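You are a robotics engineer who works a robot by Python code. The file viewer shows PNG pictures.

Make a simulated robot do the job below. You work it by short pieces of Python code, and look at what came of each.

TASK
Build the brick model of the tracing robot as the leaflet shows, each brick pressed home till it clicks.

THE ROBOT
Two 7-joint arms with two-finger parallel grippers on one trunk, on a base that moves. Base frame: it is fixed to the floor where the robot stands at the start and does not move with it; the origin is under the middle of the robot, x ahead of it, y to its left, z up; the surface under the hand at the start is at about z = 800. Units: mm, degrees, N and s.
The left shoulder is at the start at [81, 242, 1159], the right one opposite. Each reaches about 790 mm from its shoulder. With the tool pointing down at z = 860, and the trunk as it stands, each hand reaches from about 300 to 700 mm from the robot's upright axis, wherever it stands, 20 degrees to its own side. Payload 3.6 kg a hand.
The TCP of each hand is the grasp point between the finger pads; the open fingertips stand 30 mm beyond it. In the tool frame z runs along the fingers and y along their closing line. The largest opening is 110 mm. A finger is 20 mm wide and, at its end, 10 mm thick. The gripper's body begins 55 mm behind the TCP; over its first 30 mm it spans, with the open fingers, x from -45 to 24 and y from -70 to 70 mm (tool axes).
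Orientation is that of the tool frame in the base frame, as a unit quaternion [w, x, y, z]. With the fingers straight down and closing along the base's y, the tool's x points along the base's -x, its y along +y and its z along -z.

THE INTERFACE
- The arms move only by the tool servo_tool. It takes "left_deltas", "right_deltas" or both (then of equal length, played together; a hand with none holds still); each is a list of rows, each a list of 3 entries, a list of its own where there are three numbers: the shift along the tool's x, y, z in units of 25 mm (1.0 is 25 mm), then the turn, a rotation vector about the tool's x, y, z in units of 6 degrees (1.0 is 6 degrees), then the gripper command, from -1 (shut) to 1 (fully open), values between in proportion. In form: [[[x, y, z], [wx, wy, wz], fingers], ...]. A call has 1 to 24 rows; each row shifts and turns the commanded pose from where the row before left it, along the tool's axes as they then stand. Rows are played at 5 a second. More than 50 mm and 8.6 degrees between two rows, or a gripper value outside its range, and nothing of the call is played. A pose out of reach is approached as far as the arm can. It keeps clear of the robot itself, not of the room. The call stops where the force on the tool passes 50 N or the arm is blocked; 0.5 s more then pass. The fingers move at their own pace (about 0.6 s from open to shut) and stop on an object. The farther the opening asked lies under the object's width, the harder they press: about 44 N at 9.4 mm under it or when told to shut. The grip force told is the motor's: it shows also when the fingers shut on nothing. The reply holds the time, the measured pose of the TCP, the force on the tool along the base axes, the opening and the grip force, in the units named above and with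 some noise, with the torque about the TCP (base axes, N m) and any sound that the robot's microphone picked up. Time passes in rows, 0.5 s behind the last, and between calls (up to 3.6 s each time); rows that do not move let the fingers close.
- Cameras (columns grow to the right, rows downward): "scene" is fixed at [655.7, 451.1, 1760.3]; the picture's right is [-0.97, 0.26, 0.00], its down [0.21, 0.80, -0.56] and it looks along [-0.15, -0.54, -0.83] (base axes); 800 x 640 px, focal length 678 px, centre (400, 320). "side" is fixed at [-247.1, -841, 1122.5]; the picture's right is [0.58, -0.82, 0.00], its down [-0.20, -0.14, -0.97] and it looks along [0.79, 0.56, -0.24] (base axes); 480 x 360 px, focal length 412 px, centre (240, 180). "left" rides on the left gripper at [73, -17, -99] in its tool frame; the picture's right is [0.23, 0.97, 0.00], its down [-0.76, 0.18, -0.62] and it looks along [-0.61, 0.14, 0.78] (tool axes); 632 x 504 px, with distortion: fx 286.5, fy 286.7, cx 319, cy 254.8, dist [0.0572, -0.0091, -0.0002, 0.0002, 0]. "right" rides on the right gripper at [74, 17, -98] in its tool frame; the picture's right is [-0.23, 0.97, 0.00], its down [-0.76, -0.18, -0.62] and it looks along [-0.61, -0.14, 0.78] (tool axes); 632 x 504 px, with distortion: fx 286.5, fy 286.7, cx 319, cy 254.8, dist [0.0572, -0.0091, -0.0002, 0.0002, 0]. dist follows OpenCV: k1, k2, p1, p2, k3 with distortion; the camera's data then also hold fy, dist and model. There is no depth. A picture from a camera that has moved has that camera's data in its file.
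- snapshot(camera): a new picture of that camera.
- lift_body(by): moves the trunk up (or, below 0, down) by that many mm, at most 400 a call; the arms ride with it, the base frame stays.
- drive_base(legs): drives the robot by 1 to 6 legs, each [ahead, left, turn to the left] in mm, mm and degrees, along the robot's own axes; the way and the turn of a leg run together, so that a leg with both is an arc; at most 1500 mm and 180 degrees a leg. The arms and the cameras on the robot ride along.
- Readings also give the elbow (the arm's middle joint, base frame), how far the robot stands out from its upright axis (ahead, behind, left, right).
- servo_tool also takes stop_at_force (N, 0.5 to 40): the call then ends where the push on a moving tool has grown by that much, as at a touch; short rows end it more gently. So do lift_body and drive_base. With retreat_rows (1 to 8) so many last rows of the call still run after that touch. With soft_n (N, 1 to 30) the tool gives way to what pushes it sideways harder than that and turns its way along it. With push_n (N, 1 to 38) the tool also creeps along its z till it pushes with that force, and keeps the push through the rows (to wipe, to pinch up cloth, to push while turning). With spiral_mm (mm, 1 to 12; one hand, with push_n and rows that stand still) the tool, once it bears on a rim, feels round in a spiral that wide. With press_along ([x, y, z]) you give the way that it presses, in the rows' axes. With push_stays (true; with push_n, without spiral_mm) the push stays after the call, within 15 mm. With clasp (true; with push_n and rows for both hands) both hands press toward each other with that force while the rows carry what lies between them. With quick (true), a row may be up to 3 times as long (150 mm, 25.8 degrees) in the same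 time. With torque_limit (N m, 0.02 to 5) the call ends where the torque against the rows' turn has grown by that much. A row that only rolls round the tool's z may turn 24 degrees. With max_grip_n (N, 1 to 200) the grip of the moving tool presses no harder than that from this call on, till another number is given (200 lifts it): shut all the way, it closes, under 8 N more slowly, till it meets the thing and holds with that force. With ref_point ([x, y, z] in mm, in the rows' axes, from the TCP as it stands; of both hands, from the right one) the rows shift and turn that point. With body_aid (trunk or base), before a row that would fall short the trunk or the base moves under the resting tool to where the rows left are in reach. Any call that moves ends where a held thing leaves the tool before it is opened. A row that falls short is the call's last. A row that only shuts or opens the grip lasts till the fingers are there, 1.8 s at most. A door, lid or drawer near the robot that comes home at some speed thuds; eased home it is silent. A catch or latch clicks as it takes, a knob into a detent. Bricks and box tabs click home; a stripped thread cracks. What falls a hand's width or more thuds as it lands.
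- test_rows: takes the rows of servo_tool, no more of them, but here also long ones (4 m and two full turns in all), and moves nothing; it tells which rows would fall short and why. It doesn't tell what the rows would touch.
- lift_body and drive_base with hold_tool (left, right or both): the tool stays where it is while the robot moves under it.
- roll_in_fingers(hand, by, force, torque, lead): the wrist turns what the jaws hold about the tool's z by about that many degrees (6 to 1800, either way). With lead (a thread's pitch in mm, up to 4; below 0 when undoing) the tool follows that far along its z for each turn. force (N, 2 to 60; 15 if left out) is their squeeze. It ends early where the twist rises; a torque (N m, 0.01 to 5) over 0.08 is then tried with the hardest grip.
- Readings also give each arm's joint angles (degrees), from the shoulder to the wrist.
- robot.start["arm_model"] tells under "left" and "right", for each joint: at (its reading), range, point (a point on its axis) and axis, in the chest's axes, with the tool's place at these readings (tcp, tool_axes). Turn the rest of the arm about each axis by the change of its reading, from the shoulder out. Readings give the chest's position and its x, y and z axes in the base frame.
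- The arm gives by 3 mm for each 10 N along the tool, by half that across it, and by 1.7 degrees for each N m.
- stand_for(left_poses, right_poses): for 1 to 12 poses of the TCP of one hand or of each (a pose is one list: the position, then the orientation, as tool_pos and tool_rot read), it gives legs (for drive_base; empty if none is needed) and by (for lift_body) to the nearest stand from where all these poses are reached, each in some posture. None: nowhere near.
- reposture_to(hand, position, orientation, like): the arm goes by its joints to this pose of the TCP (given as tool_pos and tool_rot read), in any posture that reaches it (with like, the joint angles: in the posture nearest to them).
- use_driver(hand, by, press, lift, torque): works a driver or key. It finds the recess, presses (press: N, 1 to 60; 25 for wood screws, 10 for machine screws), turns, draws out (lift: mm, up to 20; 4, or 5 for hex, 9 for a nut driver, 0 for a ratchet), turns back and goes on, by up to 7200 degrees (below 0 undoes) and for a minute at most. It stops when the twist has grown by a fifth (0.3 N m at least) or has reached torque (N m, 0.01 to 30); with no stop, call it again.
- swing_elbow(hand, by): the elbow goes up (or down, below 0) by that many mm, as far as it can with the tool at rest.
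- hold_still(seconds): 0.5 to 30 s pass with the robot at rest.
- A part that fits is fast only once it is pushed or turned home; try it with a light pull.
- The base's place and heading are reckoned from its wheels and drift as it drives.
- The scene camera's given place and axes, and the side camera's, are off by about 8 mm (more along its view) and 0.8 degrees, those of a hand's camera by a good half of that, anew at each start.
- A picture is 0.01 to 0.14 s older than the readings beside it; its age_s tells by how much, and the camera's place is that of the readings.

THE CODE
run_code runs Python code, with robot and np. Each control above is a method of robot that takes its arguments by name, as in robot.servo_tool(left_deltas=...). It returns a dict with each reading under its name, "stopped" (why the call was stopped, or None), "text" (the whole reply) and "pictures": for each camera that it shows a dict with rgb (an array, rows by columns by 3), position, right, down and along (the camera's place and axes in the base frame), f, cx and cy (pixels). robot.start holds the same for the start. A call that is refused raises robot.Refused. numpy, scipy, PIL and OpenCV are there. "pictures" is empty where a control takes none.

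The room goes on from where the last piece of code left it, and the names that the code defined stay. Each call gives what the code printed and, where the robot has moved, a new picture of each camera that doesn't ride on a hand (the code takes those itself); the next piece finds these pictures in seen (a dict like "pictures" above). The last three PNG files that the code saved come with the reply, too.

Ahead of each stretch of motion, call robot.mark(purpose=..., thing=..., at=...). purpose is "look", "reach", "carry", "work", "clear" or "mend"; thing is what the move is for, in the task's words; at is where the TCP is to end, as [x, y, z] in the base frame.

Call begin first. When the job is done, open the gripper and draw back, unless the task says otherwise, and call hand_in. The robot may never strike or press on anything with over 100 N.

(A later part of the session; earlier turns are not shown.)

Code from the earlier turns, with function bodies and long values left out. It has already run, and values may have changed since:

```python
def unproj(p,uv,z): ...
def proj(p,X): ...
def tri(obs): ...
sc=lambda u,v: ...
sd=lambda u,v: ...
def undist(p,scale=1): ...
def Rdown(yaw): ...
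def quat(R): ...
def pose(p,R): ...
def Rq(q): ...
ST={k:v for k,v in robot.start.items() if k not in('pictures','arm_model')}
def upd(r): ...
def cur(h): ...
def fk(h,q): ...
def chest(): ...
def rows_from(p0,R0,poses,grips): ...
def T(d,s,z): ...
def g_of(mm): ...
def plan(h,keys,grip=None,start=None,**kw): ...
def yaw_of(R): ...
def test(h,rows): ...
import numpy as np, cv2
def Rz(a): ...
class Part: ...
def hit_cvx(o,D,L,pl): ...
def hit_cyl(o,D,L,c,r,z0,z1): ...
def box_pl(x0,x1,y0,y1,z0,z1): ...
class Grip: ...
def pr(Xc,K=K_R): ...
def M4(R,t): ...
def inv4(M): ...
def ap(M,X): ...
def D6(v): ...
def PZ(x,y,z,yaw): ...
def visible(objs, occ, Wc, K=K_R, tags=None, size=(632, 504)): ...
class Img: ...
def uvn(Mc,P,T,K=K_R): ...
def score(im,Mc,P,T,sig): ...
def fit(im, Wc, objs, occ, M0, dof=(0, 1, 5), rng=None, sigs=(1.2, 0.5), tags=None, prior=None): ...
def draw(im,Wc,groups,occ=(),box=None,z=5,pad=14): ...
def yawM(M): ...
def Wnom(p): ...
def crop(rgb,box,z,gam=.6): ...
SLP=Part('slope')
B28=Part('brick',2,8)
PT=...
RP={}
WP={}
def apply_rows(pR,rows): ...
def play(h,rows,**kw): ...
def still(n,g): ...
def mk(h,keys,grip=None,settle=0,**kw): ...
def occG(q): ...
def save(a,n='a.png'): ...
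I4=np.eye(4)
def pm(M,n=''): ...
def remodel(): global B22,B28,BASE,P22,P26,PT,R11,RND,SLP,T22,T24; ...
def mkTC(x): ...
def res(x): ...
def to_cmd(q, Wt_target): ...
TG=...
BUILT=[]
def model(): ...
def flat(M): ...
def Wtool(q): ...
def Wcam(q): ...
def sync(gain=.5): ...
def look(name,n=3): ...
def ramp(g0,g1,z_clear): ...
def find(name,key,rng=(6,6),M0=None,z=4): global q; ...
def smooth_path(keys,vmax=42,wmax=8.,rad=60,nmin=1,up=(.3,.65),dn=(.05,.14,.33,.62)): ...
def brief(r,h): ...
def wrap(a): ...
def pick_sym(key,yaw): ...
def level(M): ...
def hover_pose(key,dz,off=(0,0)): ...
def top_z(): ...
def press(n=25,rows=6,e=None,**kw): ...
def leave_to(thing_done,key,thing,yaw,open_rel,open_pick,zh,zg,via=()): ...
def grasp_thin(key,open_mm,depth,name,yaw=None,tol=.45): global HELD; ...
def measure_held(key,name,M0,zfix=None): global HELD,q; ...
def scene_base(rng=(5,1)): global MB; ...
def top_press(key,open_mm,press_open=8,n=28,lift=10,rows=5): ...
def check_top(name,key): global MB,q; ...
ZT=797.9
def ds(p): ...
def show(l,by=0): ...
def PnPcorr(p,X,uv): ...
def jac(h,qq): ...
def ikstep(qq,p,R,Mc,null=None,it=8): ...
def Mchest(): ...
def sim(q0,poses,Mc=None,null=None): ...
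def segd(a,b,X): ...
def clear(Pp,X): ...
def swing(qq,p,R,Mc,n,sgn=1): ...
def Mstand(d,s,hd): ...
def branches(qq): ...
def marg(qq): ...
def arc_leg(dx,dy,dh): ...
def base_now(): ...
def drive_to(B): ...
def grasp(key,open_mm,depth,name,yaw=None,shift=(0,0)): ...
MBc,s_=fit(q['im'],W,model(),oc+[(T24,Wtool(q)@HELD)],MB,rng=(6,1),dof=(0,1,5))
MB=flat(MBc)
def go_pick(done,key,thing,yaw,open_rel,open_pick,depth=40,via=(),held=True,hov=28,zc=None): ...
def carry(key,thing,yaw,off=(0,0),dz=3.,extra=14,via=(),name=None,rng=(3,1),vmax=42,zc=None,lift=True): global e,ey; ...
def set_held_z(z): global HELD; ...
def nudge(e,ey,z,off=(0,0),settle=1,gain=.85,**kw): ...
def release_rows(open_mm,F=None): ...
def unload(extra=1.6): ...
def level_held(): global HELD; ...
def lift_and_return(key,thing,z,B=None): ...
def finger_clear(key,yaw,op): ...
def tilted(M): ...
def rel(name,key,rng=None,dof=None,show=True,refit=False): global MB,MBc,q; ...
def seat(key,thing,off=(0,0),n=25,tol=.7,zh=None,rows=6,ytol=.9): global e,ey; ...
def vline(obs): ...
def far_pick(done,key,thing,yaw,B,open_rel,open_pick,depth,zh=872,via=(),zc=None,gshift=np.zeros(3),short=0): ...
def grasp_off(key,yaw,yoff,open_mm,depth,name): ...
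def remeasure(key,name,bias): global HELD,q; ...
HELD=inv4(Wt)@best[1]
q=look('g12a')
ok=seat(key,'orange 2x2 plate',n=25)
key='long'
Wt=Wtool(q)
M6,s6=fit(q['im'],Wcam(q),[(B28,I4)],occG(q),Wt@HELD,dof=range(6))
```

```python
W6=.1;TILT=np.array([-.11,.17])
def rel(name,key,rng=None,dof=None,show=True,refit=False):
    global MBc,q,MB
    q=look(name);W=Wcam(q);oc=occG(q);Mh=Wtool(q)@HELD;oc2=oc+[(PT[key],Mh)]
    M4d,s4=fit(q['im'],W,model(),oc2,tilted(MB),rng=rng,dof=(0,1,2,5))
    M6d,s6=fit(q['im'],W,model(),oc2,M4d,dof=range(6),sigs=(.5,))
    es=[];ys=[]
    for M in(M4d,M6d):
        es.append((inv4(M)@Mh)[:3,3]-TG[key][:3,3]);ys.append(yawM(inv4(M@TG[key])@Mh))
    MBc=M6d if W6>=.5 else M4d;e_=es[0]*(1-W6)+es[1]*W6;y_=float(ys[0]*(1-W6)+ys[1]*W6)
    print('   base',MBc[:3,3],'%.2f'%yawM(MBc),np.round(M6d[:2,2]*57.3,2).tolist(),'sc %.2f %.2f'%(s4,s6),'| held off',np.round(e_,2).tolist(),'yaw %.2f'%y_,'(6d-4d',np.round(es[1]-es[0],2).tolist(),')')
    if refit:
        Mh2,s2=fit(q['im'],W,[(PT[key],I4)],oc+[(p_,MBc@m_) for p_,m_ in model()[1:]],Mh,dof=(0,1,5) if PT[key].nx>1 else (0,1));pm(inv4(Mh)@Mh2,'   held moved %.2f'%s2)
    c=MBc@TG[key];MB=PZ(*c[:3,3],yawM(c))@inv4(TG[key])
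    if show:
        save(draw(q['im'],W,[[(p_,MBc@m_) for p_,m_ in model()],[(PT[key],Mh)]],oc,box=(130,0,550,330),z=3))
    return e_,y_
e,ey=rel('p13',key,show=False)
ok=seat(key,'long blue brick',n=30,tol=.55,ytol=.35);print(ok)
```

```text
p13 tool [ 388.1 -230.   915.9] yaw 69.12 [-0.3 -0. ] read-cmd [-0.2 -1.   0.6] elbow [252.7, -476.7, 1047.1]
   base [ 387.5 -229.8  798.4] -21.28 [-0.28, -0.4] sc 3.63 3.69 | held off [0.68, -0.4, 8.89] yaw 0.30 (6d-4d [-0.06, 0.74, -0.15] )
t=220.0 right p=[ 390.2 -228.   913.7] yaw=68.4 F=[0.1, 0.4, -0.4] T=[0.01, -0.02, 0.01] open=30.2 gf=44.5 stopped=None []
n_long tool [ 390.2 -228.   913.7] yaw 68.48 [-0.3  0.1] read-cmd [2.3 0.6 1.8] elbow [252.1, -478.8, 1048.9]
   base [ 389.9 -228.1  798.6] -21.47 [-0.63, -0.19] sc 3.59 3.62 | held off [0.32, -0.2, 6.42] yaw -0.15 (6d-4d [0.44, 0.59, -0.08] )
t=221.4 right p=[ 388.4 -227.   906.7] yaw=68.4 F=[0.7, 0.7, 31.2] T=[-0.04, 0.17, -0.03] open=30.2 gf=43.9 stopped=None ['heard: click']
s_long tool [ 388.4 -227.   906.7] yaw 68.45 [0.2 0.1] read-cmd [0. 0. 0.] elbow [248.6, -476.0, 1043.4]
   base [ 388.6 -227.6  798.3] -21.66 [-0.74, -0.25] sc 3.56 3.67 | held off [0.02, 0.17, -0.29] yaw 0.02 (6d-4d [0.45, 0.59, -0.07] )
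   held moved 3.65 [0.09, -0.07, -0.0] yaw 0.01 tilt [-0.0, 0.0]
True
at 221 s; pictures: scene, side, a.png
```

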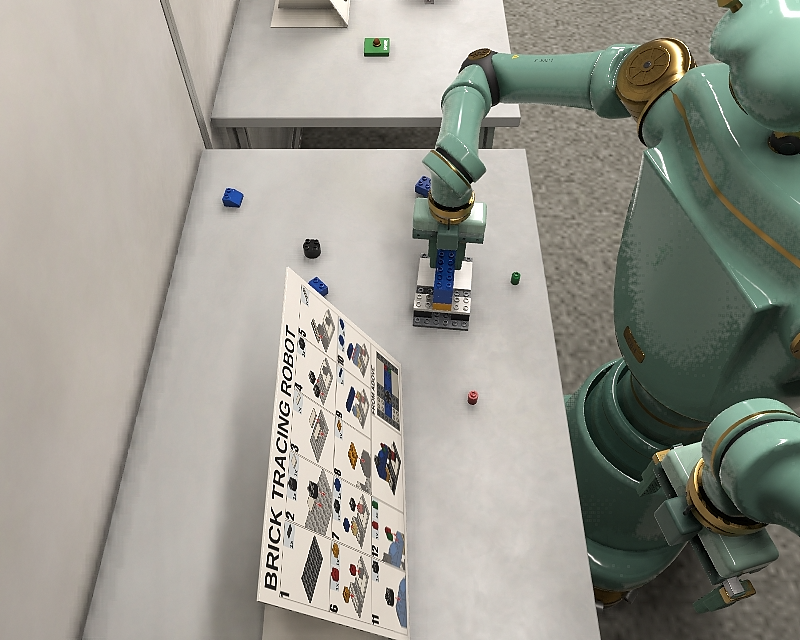

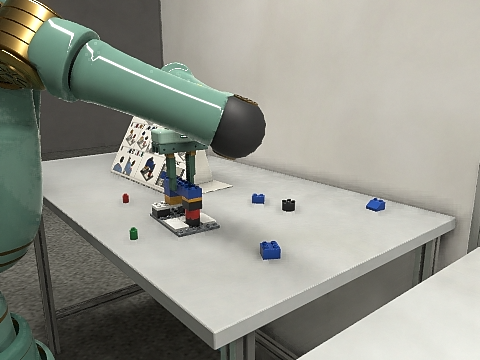

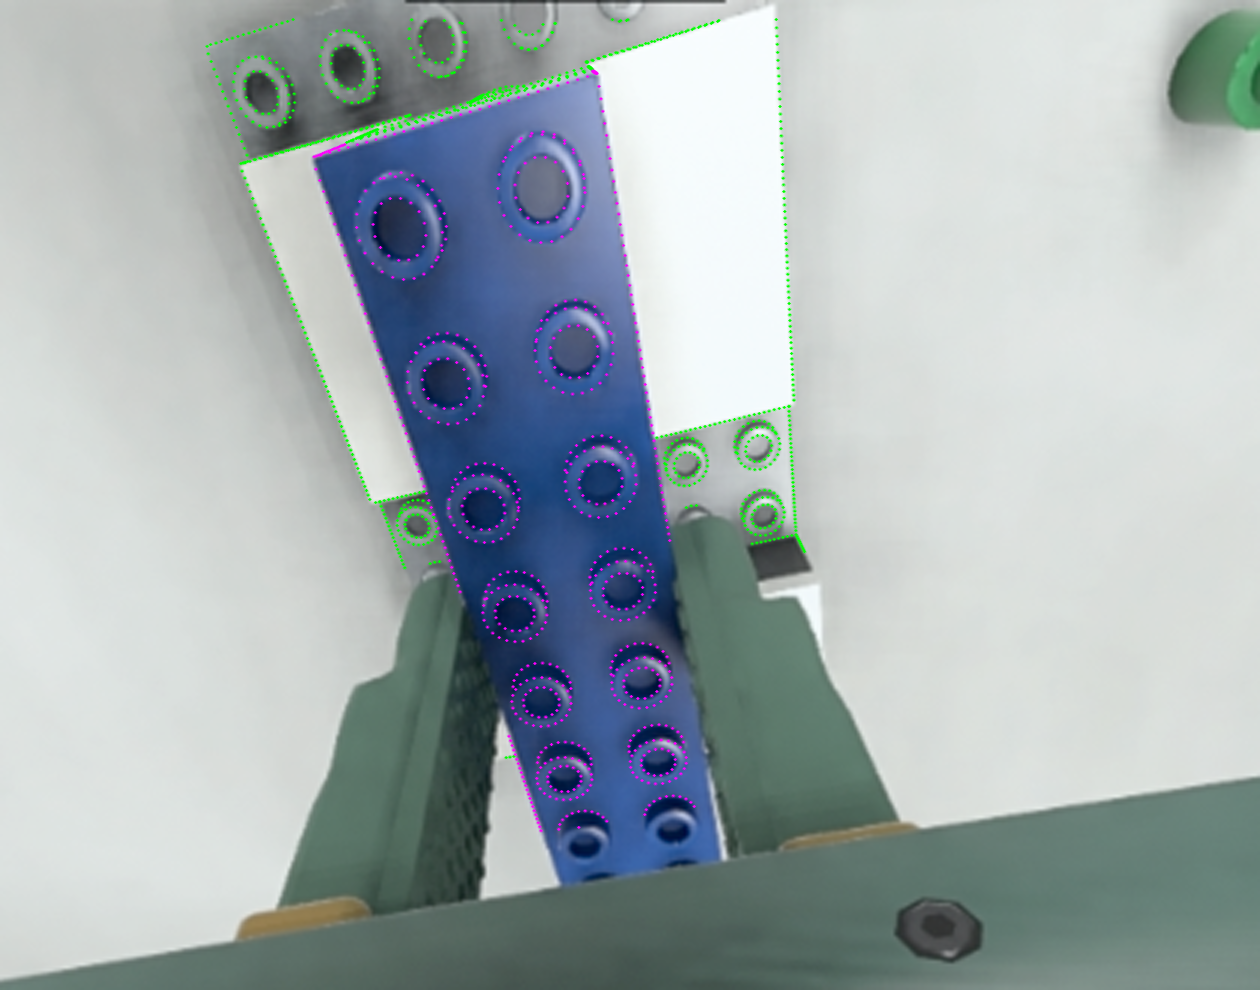

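```python
BUILT.append('long');MB[2,3]=ZT
TG['slope2']=PZ(0,48,89.6,90);TG['slope']=PZ(0,-16,89.6,-90);print(TG['blueA'][:3,3])
key='slope2'
r=go_pick('long blue brick',key,'blue slope',26,42,54,depth=36)
M=find('h14',key,M0=RP[key],rng=(6,6))
```

```text
[ 0.  16.  89.6]
17 rows: every row is in reach
t=222.3 right p=[ 390.7 -229.1  907.3] yaw=68.6 F=[0.1, -0.2, -0.8] T=[0.01, -0.02, -0.02] open=42.3 gf=0.1 stopped=None []
t=225.3 right p=[ 610.  -288.2  859.9] yaw=26.3 F=[-0.9, 0.3, 0.0] T=[0.0, 0.01, 0.01] open=54.2 gf=0.1 stopped=None []
h14 tool [ 610.  -288.2  859.9] yaw 26.34 [-0.2  0. ] read-cmd [ 0.1  0.  -0.4] elbow [336.6, -378.0, 1041.7]
slope2 3.05 [608.28, -287.56, 797.9] yaw 26.17 tilt [0.0, 0.0]
  free z 3.05 [608.35, -287.54, 797.72] yaw 26.19 tilt [0.0, 0.0]
at 225 s; pictures: scene, side, a.png
```

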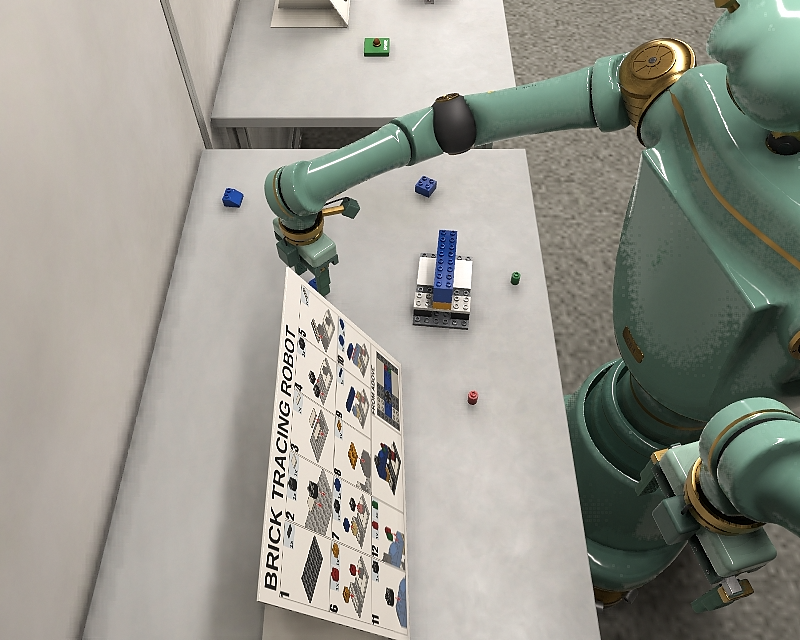

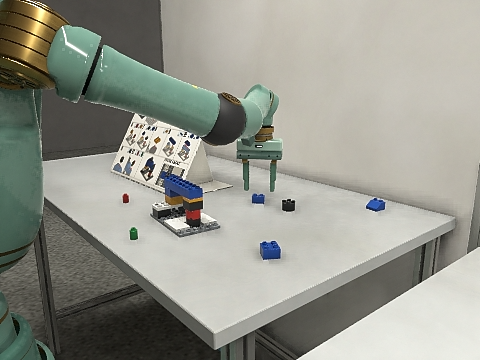

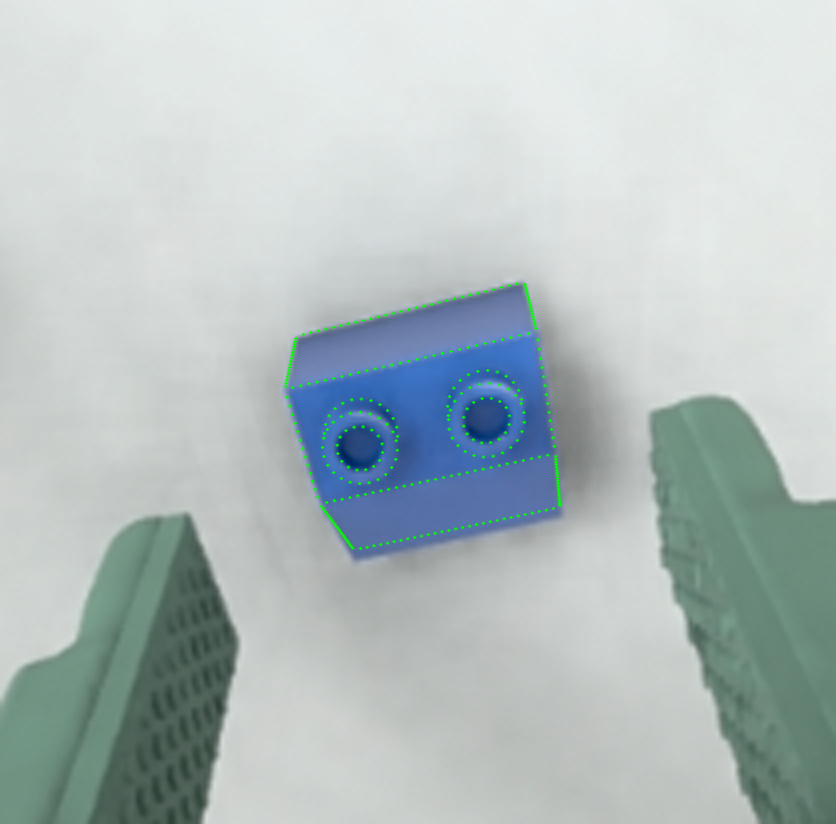

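```python
for lip in(5,5.7,6.4,7.2,8):
    SLP.lip=lip;SLP.build();M,s_=fit(q['im'],Wcam(q),[(SLP,I4)],occG(q),WP[key],dof=(0,1,2,5));pm(M,'%.1f %.3f'%(lip,s_))
SLP.lip=6.4;SLP.build()
M=find('h14',key,rng=(2,2))
grasp(key,46,36,'g14')
assert 29<ST['right_opening']<32
set_held_z(HELD[2,3]-.4);level_held();pm(HELD)
W6=.5
r=carry(key,'blue slope',69,dz=3.5,rng=(4,1),extra=18)
```

```text
5.0 3.162 [608.24, -287.53, 798.05] yaw 26.25 tilt [0.0, 0.0]
5.7 3.251 [608.25, -287.5, 797.99] yaw 26.37 tilt [0.0, 0.0]
6.4 3.324 [608.38, -287.48, 797.57] yaw 26.36 tilt [0.0, 0.0]
7.2 3.346 [608.55, -287.43, 796.95] yaw 26.43 tilt [0.0, 0.0]
8.0 3.310 [608.74, -287.38, 796.29] yaw 26.47 tilt [0.0, 0.0]
h14 tool [ 610.  -288.2  859.9] yaw 26.34 [-0.2  0. ] read-cmd [ 0.1  0.  -0.4] elbow [336.6, -378.0, 1041.7]
slope2 3.31 [608.25, -287.5, 797.9] yaw 26.43 tilt [0.0, 0.0]
  free z 3.31 [608.38, -287.48, 797.57] yaw 26.37 tilt [0.0, 0.0]
t=227.3 right p=[ 607.5 -287.7  834.3] yaw=26.3 F=[0.1, 0.2, -0.2] T=[0.04, -0.01, -0.04] open=30.8 gf=44.1 stopped=None []
g14 tool [ 607.5 -287.7  834.3] yaw 26.31 [-0.1 -0. ] read-cmd [-0.8 -0.2  0.4] elbow [331.2, -374.7, 1028.4]
HELD z fixed 3.11 [-1.28, -0.02, 36.4] yaw 179.76 tilt [0.15, 0.03]
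HELD z free 3.12 [-1.06, 0.03, 35.93] yaw 179.79 tilt [0.15, 0.03]
 [-0.83, 0.07, 35.53] yaw 179.79 tilt [0.0, 0.0]
[ 405.9 -183.6  930.7] 68.1 14 rows: every row is in reach
t=230.3 right p=[ 406.4 -184.8  932.2] yaw=68.0 F=[0.1, -1.1, -0.5] T=[0.0, 0.0, -0.02] open=30.8 gf=44.2 stopped=None []
p_slope2 tool [ 406.4 -184.8  932.2] yaw 68.02 [ 0.1 -0. ] read-cmd [ 0.2 -0.6  0.7] elbow [293.6, -444.3, 1054.9]
   base [ 389.  -230.   798.9] -21.49 [-0.13, 0.09] sc 3.34 3.34 | held off [-0.09, 1.19, 8.31] yaw -0.27 (6d-4d [0.01, 0.12, -0.16] )
   held moved 3.08 [-0.03, -0.04, 0.0] yaw 0.02 tilt [-0.0, 0.0]
at 230 s; pictures: scene, side, a.png
```

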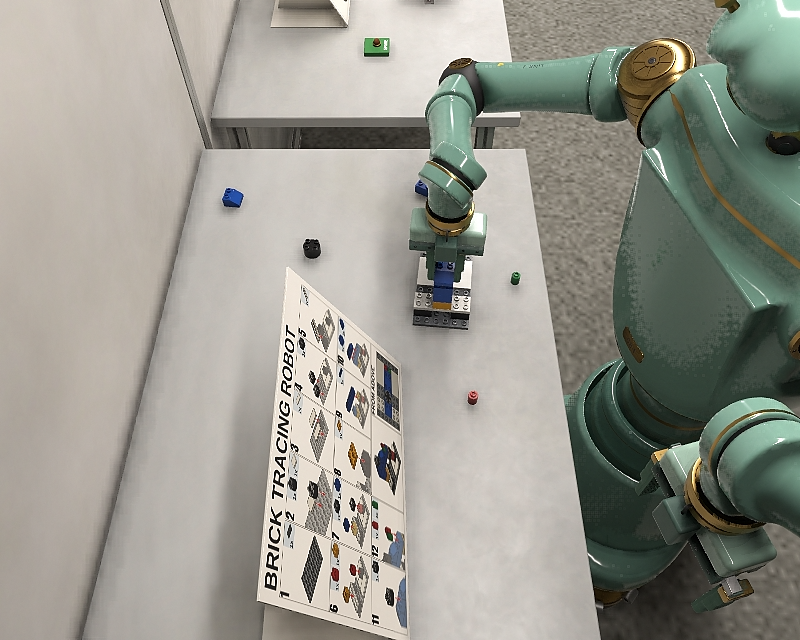

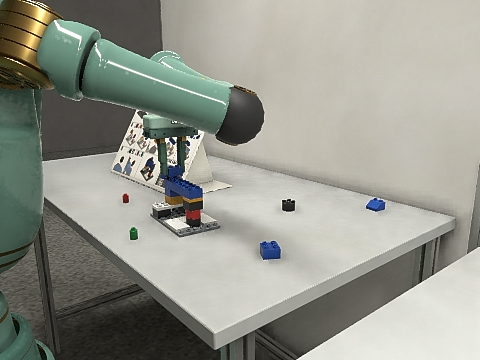

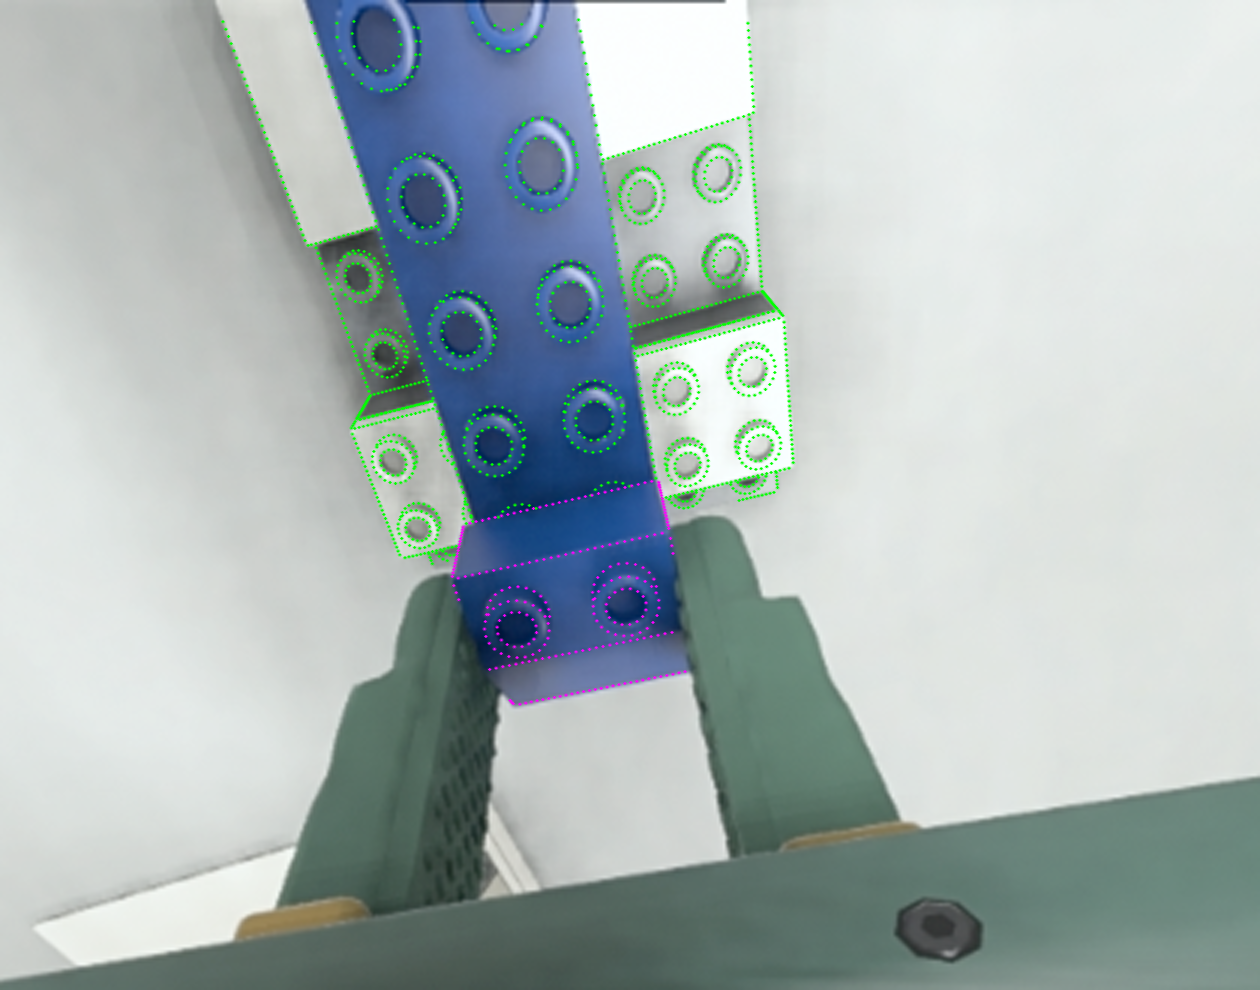

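```python
set_held_z(35.9);e,ey=rel('p14',key,show=False)
ok=seat(key,'blue slope',n=25,tol=.6);print(ok)
```

```text
p14 tool [ 406.4 -184.8  932.2] yaw 68.02 [ 0.1 -0. ] read-cmd [ 0.2 -0.6  0.7] elbow [293.6, -444.3, 1054.9]
   base [ 388.9 -230.   798.9] -21.50 [-0.12, 0.09] sc 3.32 3.33 | held off [-0.06, 1.4, 7.92] yaw -0.27 (6d-4d [-0.0, 0.12, -0.15] )
t=231.1 right p=[ 404.8 -185.6  929.5] yaw=68.0 F=[-0.1, 0.4, 0.4] T=[0.01, -0.02, 0.02] open=30.8 gf=44.1 stopped=None []
n_slope2 tool [ 404.8 -185.6  929.5] yaw 67.98 [0.1 0. ] read-cmd [-1.1 -0.6  0.5] elbow [294.3, -444.3, 1055.1]
   base [ 387.9 -230.3  798.3] -21.52 [-0.14, 0.07] sc 3.35 3.35 | held off [-0.4, 0.72, 5.79] yaw -0.27 (6d-4d [0.01, 0.15, -0.17] )
t=231.6 right p=[ 405.8 -186.5  929.1] yaw=68.0 F=[-0.1, -0.2, 0.8] T=[0.0, -0.01, 0.04] open=30.8 gf=44.0 stopped=None []
n_slope2 tool [ 405.8 -186.5  929.1] yaw 68.05 [0.1 0. ] read-cmd [-0.1 -0.9  0.1] elbow [294.3, -444.3, 1055.1]
   base [ 388.6 -230.3  797.4] -21.47 [-0.09, 0.01] sc 3.39 3.41 | held off [0.12, 0.07, 6.23] yaw -0.27 (6d-4d [-0.07, 0.18, -0.13] )
t=233.0 right p=[ 404.7 -186.   922.5] yaw=68.1 F=[-1.8, -1.6, 25.1] T=[-0.2, 0.32, 0.05] open=30.8 gf=44.2 stopped=None ['heard: click']
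s_slope2 tool [ 404.7 -186.   922.5] yaw 68.08 [-0.1 -0.1] read-cmd [0. 0. 0.] elbow [290.5, -445.6, 1048.6]
   base [ 387.3 -230.2  797.4] -21.53 [-0.05, 0.05] sc 3.38 3.40 | held off [0.01, 0.28, -0.3] yaw -0.17 (6d-4d [-0.06, 0.12, -0.12] )
   held moved 3.12 [-0.1, -0.03, -0.0] yaw 0.25 tilt [-0.0, -0.0]
True
at 233 s; pictures: scene, side, a.png
```

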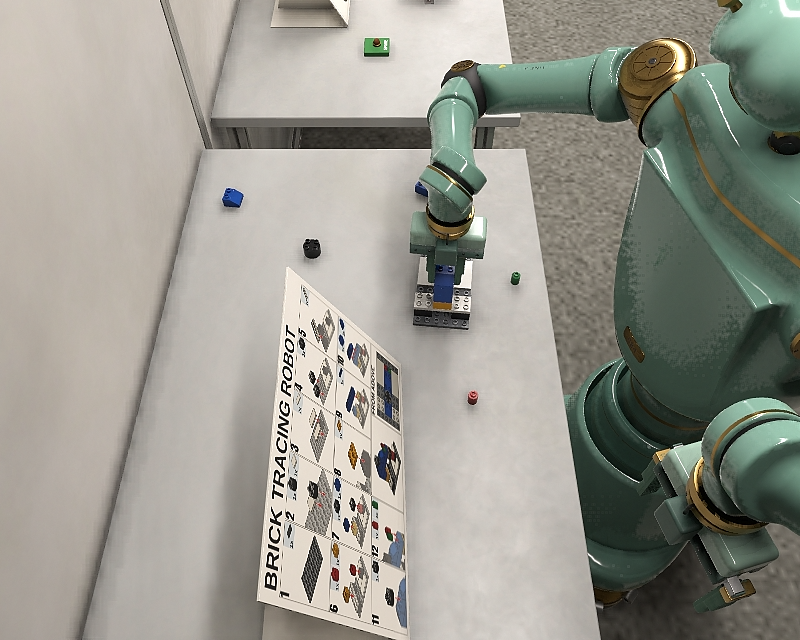

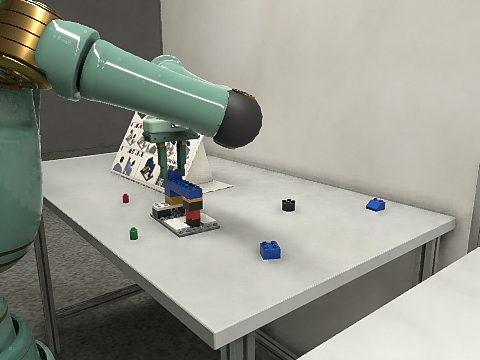

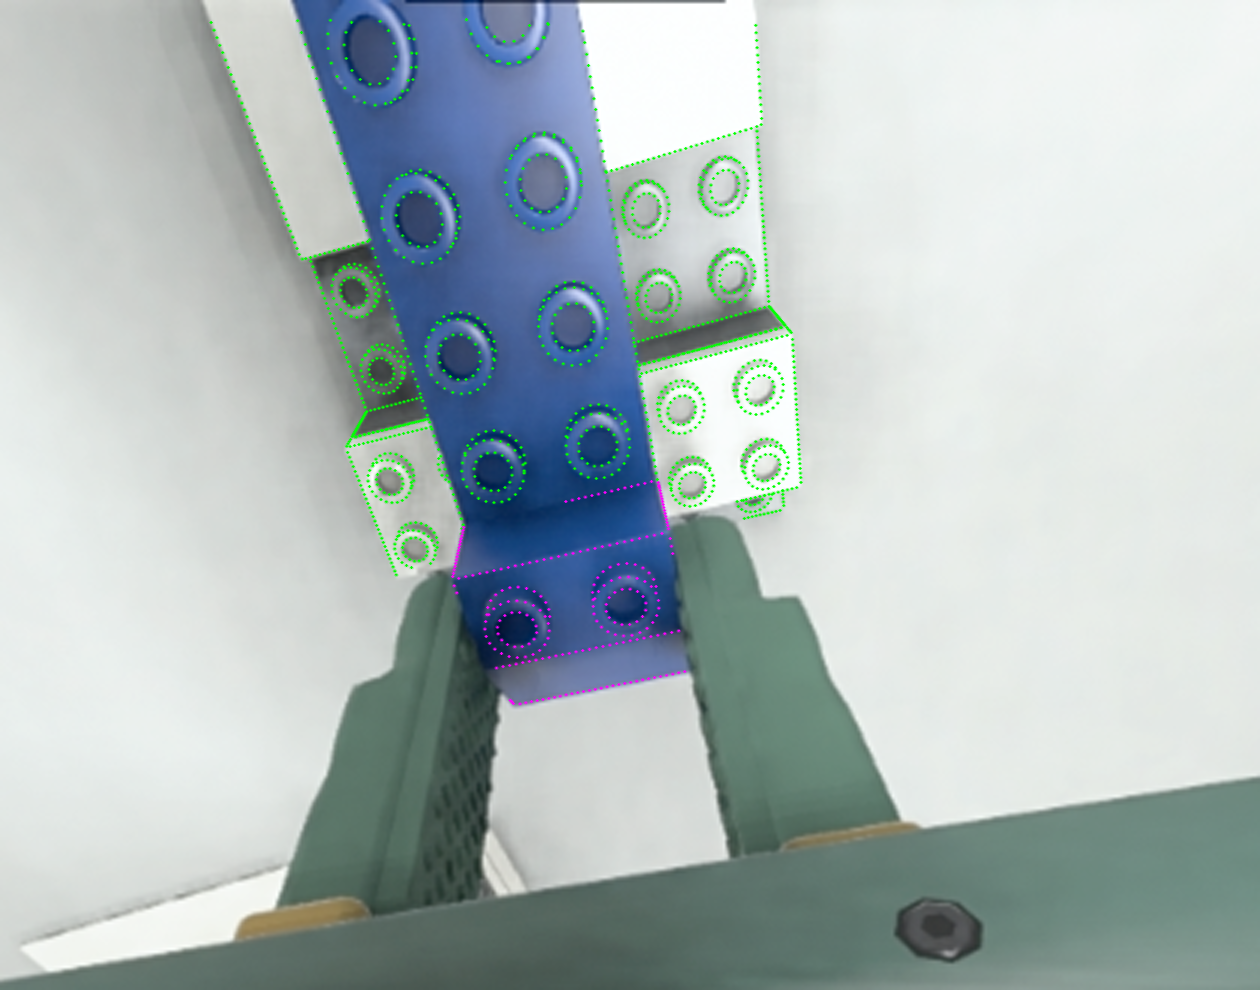

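```python
import inspect
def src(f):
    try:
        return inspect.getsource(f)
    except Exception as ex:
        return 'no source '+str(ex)
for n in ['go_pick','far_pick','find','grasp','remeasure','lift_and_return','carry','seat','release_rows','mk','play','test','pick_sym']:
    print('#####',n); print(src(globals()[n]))
```

```text
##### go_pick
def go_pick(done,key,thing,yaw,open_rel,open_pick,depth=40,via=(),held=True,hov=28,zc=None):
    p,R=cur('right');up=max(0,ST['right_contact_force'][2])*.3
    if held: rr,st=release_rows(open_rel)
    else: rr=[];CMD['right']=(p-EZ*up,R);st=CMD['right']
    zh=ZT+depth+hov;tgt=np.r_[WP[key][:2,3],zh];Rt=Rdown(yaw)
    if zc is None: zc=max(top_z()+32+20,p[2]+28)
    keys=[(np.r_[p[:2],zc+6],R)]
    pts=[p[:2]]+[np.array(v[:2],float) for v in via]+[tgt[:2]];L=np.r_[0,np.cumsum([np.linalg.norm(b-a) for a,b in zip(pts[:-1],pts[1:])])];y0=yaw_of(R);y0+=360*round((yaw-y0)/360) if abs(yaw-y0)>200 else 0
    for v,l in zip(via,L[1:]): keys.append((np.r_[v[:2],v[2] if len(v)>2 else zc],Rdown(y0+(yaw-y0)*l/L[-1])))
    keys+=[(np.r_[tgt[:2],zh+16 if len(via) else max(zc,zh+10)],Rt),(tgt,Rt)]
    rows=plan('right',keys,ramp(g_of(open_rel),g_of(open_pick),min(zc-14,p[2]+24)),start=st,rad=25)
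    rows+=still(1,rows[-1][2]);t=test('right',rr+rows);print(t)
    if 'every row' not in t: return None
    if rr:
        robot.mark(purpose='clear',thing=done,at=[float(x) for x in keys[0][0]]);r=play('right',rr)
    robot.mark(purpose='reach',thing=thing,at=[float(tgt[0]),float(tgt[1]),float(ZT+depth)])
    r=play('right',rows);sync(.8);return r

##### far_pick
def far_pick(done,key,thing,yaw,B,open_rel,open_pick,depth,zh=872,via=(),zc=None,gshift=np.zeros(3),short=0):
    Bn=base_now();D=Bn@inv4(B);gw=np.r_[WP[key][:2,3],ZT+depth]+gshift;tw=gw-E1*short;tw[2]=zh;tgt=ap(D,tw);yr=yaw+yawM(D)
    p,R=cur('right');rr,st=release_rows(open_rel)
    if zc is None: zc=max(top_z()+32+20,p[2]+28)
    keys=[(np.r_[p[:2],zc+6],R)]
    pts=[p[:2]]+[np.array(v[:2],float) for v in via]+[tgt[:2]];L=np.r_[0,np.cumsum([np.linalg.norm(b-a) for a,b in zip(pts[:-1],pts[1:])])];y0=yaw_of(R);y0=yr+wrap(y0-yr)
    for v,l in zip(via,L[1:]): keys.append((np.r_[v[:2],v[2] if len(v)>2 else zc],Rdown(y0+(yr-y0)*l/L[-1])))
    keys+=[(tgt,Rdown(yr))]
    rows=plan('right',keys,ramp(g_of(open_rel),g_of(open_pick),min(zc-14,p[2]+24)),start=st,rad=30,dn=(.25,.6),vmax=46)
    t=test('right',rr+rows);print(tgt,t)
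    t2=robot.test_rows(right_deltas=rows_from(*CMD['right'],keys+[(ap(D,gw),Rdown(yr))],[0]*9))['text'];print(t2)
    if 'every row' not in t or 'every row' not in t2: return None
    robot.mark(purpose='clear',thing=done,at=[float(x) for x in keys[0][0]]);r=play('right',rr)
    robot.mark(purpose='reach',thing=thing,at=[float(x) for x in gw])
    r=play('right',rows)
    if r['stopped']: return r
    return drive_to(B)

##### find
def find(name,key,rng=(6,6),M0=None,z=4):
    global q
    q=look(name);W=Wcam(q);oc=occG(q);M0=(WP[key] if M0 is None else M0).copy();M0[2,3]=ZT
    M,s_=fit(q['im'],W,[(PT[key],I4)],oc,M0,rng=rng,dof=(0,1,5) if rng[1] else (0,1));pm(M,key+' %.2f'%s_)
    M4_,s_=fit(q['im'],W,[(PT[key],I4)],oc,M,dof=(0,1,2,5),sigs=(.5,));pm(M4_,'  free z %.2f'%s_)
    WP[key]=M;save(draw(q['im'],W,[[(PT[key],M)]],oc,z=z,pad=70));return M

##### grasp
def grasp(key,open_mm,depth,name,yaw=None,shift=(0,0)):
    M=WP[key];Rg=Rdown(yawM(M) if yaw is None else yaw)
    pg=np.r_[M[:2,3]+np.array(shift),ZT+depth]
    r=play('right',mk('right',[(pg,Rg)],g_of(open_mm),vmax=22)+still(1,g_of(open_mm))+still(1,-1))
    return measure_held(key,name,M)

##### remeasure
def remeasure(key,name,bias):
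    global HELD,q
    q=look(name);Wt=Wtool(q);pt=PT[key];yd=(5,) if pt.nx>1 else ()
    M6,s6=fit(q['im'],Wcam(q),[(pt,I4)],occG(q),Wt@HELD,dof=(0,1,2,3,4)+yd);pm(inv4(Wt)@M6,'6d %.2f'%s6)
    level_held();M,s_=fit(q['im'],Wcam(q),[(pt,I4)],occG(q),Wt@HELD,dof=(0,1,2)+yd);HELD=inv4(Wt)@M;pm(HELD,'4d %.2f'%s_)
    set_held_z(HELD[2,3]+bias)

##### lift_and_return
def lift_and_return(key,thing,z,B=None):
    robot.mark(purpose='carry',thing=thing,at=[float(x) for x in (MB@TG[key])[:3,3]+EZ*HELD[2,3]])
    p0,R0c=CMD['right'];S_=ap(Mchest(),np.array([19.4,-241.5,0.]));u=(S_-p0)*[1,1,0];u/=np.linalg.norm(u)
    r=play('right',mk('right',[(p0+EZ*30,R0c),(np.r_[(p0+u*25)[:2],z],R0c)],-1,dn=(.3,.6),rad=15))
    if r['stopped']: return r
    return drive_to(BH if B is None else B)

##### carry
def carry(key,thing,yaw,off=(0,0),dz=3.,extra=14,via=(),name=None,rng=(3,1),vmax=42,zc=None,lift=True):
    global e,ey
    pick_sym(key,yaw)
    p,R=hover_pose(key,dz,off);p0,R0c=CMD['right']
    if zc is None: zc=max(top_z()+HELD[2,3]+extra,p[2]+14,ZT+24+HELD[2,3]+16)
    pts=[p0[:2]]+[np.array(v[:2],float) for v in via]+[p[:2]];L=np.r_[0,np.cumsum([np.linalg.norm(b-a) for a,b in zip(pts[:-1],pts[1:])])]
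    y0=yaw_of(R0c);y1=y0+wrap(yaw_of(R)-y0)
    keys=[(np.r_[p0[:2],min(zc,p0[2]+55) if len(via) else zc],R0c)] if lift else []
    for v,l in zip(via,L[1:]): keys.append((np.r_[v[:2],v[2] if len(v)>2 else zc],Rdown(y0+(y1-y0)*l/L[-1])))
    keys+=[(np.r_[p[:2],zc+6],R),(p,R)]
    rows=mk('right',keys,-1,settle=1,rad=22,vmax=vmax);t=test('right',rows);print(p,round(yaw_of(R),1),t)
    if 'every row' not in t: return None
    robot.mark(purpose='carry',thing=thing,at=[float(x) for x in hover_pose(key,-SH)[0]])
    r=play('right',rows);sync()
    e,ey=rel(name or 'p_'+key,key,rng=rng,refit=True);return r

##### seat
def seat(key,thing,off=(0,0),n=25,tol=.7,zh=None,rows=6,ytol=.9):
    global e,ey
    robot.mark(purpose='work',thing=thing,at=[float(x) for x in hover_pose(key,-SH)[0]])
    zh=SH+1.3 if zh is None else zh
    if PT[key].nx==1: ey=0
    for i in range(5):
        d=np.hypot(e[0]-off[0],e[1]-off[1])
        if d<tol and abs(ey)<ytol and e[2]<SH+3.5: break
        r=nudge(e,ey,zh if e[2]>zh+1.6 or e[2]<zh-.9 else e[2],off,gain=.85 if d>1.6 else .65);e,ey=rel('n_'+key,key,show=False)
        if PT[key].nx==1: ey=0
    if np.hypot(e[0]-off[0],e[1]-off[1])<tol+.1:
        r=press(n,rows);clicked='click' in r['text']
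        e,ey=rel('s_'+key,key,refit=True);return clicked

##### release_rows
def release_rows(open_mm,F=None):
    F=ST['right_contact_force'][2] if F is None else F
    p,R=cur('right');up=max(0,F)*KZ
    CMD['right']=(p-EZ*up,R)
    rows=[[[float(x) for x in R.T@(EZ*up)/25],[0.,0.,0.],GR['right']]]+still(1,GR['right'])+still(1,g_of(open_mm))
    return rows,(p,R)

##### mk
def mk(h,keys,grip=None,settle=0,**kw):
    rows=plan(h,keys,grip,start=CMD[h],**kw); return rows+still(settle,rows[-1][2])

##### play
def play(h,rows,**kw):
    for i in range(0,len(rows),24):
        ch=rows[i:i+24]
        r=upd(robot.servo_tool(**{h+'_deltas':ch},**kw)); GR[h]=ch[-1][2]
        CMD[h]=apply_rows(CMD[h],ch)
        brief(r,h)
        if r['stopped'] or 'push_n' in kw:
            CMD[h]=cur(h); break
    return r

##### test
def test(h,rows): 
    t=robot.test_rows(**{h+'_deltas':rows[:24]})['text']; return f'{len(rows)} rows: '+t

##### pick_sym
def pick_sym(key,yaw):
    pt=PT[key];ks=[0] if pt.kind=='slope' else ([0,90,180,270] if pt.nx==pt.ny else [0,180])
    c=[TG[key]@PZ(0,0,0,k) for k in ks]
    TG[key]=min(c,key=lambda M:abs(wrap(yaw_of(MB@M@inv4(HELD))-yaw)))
at 233 s; pictures: none, as the robot has not moved
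```

```python
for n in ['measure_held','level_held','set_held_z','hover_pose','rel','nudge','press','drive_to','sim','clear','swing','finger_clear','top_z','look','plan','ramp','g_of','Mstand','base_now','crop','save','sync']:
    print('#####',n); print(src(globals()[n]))
print({k:(np.round(v[:3,3],1),round(yawM(v),1)) for k,v in WP.items() if k not in BUILT})
print({k:(np.round(v[:3,3],1),round(yawM(v),1)) for k,v in TG.items()})
print(ST.keys())
```

```text
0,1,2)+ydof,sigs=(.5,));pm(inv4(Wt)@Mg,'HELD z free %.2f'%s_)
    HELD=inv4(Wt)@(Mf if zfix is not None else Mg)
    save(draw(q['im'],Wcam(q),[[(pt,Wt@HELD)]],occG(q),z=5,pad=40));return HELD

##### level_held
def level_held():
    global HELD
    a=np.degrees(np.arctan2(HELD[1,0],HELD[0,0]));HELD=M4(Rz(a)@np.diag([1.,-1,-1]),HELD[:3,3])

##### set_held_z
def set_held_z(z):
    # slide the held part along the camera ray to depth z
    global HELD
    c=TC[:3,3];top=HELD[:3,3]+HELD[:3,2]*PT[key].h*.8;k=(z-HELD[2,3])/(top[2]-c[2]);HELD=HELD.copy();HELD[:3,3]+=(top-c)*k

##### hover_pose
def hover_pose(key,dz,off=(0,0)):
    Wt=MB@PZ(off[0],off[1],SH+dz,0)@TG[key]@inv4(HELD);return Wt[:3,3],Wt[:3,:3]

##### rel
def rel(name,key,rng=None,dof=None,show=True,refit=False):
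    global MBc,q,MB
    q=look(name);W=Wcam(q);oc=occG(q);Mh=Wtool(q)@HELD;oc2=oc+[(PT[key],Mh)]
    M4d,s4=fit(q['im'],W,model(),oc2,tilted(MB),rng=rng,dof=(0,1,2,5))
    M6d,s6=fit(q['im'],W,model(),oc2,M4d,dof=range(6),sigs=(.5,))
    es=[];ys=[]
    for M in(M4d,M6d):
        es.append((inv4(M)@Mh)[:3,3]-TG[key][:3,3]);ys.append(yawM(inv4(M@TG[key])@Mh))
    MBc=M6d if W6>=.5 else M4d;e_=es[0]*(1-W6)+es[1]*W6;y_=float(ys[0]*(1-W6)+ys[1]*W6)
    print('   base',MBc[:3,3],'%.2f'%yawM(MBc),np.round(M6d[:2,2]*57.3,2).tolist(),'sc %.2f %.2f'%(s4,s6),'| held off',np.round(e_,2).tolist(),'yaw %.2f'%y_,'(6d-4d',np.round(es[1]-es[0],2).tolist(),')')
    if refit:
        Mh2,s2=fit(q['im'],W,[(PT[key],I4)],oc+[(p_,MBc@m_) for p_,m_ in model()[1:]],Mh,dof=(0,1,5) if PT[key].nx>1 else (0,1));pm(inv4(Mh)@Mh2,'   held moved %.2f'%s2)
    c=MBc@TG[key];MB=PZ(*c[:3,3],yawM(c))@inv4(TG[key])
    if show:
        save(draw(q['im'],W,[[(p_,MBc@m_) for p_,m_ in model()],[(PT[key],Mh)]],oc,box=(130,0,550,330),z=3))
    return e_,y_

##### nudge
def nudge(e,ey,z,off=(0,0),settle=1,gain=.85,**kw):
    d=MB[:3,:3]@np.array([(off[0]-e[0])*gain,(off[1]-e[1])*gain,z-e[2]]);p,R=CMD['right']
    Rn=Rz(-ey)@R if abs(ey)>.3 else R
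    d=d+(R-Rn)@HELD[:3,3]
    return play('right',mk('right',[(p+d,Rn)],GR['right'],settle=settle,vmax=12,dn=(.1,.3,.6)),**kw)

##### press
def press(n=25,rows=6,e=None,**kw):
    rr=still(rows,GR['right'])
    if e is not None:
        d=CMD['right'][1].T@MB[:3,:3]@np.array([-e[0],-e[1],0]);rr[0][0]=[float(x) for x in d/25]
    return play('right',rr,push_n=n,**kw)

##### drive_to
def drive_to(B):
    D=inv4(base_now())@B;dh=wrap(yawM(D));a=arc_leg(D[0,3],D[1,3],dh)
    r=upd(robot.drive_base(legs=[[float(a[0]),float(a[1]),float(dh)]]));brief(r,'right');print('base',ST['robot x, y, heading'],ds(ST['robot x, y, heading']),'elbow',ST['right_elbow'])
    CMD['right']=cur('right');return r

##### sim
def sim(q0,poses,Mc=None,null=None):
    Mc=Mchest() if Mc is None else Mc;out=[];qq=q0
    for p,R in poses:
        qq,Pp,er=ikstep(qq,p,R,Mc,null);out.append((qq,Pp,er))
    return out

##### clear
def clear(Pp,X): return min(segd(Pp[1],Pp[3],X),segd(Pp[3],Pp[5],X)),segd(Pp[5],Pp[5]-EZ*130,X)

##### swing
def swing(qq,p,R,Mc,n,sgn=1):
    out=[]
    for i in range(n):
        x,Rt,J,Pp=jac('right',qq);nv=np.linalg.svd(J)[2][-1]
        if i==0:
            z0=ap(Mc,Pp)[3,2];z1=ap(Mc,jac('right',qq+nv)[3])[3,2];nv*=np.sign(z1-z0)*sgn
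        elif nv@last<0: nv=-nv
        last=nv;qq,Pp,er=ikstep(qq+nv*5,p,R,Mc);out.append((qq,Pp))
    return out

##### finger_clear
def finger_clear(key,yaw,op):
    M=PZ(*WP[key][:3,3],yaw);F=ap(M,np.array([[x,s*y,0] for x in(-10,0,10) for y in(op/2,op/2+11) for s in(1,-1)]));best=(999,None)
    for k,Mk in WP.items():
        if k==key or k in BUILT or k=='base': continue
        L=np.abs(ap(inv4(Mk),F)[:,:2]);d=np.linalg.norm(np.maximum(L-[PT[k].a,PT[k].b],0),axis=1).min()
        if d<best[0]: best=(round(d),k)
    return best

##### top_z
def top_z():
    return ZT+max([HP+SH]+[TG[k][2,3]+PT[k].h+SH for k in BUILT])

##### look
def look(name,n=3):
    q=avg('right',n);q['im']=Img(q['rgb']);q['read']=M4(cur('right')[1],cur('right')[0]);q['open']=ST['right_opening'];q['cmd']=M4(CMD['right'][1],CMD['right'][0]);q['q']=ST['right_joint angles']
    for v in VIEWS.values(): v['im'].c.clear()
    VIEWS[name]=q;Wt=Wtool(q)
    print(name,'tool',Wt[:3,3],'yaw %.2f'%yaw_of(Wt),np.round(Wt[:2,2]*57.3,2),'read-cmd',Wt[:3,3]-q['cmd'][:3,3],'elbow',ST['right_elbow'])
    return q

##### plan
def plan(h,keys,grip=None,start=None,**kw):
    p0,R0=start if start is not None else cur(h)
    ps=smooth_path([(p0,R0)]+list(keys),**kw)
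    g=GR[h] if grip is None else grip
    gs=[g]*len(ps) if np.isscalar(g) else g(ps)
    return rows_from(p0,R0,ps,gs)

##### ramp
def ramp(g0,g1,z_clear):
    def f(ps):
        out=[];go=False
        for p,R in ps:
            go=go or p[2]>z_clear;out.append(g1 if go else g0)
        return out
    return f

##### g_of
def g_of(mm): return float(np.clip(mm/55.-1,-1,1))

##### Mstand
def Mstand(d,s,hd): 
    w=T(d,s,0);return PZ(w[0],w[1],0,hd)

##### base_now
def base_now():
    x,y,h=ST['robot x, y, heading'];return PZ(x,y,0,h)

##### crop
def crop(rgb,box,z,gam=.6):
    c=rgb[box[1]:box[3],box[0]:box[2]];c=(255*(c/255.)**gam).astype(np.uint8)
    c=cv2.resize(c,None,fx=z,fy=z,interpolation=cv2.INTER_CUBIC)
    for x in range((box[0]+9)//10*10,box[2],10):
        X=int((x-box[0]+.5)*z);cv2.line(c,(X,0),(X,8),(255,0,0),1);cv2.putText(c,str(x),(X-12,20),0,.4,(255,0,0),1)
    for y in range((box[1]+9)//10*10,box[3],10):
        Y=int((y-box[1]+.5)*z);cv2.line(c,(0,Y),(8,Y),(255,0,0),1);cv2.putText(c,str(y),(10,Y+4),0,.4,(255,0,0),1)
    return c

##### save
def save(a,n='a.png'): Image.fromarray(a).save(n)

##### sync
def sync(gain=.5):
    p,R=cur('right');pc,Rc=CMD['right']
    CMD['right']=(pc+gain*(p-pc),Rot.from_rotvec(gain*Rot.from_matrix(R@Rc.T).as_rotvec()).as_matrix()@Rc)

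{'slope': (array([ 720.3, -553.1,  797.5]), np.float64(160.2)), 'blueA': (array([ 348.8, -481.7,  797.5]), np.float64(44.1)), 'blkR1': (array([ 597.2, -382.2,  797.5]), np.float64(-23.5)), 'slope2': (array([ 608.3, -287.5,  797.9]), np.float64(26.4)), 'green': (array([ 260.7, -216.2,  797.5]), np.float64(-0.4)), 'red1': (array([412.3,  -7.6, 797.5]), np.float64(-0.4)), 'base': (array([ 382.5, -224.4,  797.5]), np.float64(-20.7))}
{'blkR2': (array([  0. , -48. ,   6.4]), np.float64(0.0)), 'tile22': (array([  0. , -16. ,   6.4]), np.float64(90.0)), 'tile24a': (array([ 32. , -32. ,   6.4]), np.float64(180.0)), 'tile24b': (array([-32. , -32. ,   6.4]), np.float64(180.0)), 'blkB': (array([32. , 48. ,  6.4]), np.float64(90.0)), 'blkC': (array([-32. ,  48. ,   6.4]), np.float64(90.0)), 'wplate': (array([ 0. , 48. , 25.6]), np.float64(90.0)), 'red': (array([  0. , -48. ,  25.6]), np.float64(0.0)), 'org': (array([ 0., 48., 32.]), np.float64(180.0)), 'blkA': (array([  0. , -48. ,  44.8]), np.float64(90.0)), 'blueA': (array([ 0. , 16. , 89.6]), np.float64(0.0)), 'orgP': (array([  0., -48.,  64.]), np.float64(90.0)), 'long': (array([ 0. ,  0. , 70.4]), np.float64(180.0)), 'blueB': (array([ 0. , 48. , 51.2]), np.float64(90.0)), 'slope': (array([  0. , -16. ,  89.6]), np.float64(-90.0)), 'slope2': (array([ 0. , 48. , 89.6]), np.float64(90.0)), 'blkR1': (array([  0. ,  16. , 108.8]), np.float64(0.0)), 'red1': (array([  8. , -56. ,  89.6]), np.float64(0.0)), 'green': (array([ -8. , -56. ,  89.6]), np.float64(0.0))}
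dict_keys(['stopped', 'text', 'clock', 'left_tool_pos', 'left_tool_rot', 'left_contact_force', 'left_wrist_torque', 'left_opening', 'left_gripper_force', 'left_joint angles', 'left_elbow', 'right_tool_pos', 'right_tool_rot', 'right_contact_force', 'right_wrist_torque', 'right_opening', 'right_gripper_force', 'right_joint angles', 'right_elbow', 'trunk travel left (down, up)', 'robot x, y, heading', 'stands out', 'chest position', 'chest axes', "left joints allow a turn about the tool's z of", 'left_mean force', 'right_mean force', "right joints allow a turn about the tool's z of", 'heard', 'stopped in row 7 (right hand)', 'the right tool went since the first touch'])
at 233 s; pictures: none, as the robot has not moved
```

```python
BUILT.append('slope2');MB[2,3]=ZT
print(finger_clear('blueA',44,52),finger_clear('blueA',134,52),top_z())
key='blueA'
r=go_pick('slope brick',key,'blue 2x2 brick',44,42,52,depth=38)
if r is not None: find('blueA_h',key)
```

```text
(224, 'blkR1') (207, 'blkR1') 910.9
19 rows: every row is in reach
t=234.0 right p=[ 405.6 -187.8  922.2] yaw=68.0 F=[-0.4, 0.6, -0.1] T=[0.02, 0.0, 0.0] open=41.3 gf=0.1 stopped=None []
t=237.3 right p=[ 348.1 -480.   864. ] yaw=43.8 F=[0.2, -0.1, 0.0] T=[0.01, 0.02, 0.0] open=51.8 gf=0.2 stopped=None []
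blueA_h tool [ 348.1 -480.   864. ] yaw 43.79 [-0.1  0.2] read-cmd [-0.1  0.3  0. ] elbow [92.5, -553.2, 1171.0]
blueA 3.51 [346.2, -479.26, 797.9] yaw 44.20 tilt [0.0, 0.0]
  free z 3.56 [346.63, -478.98, 796.69] yaw 44.16 tilt [0.0, 0.0]
at 237 s; pictures: scene, side, a.png
```

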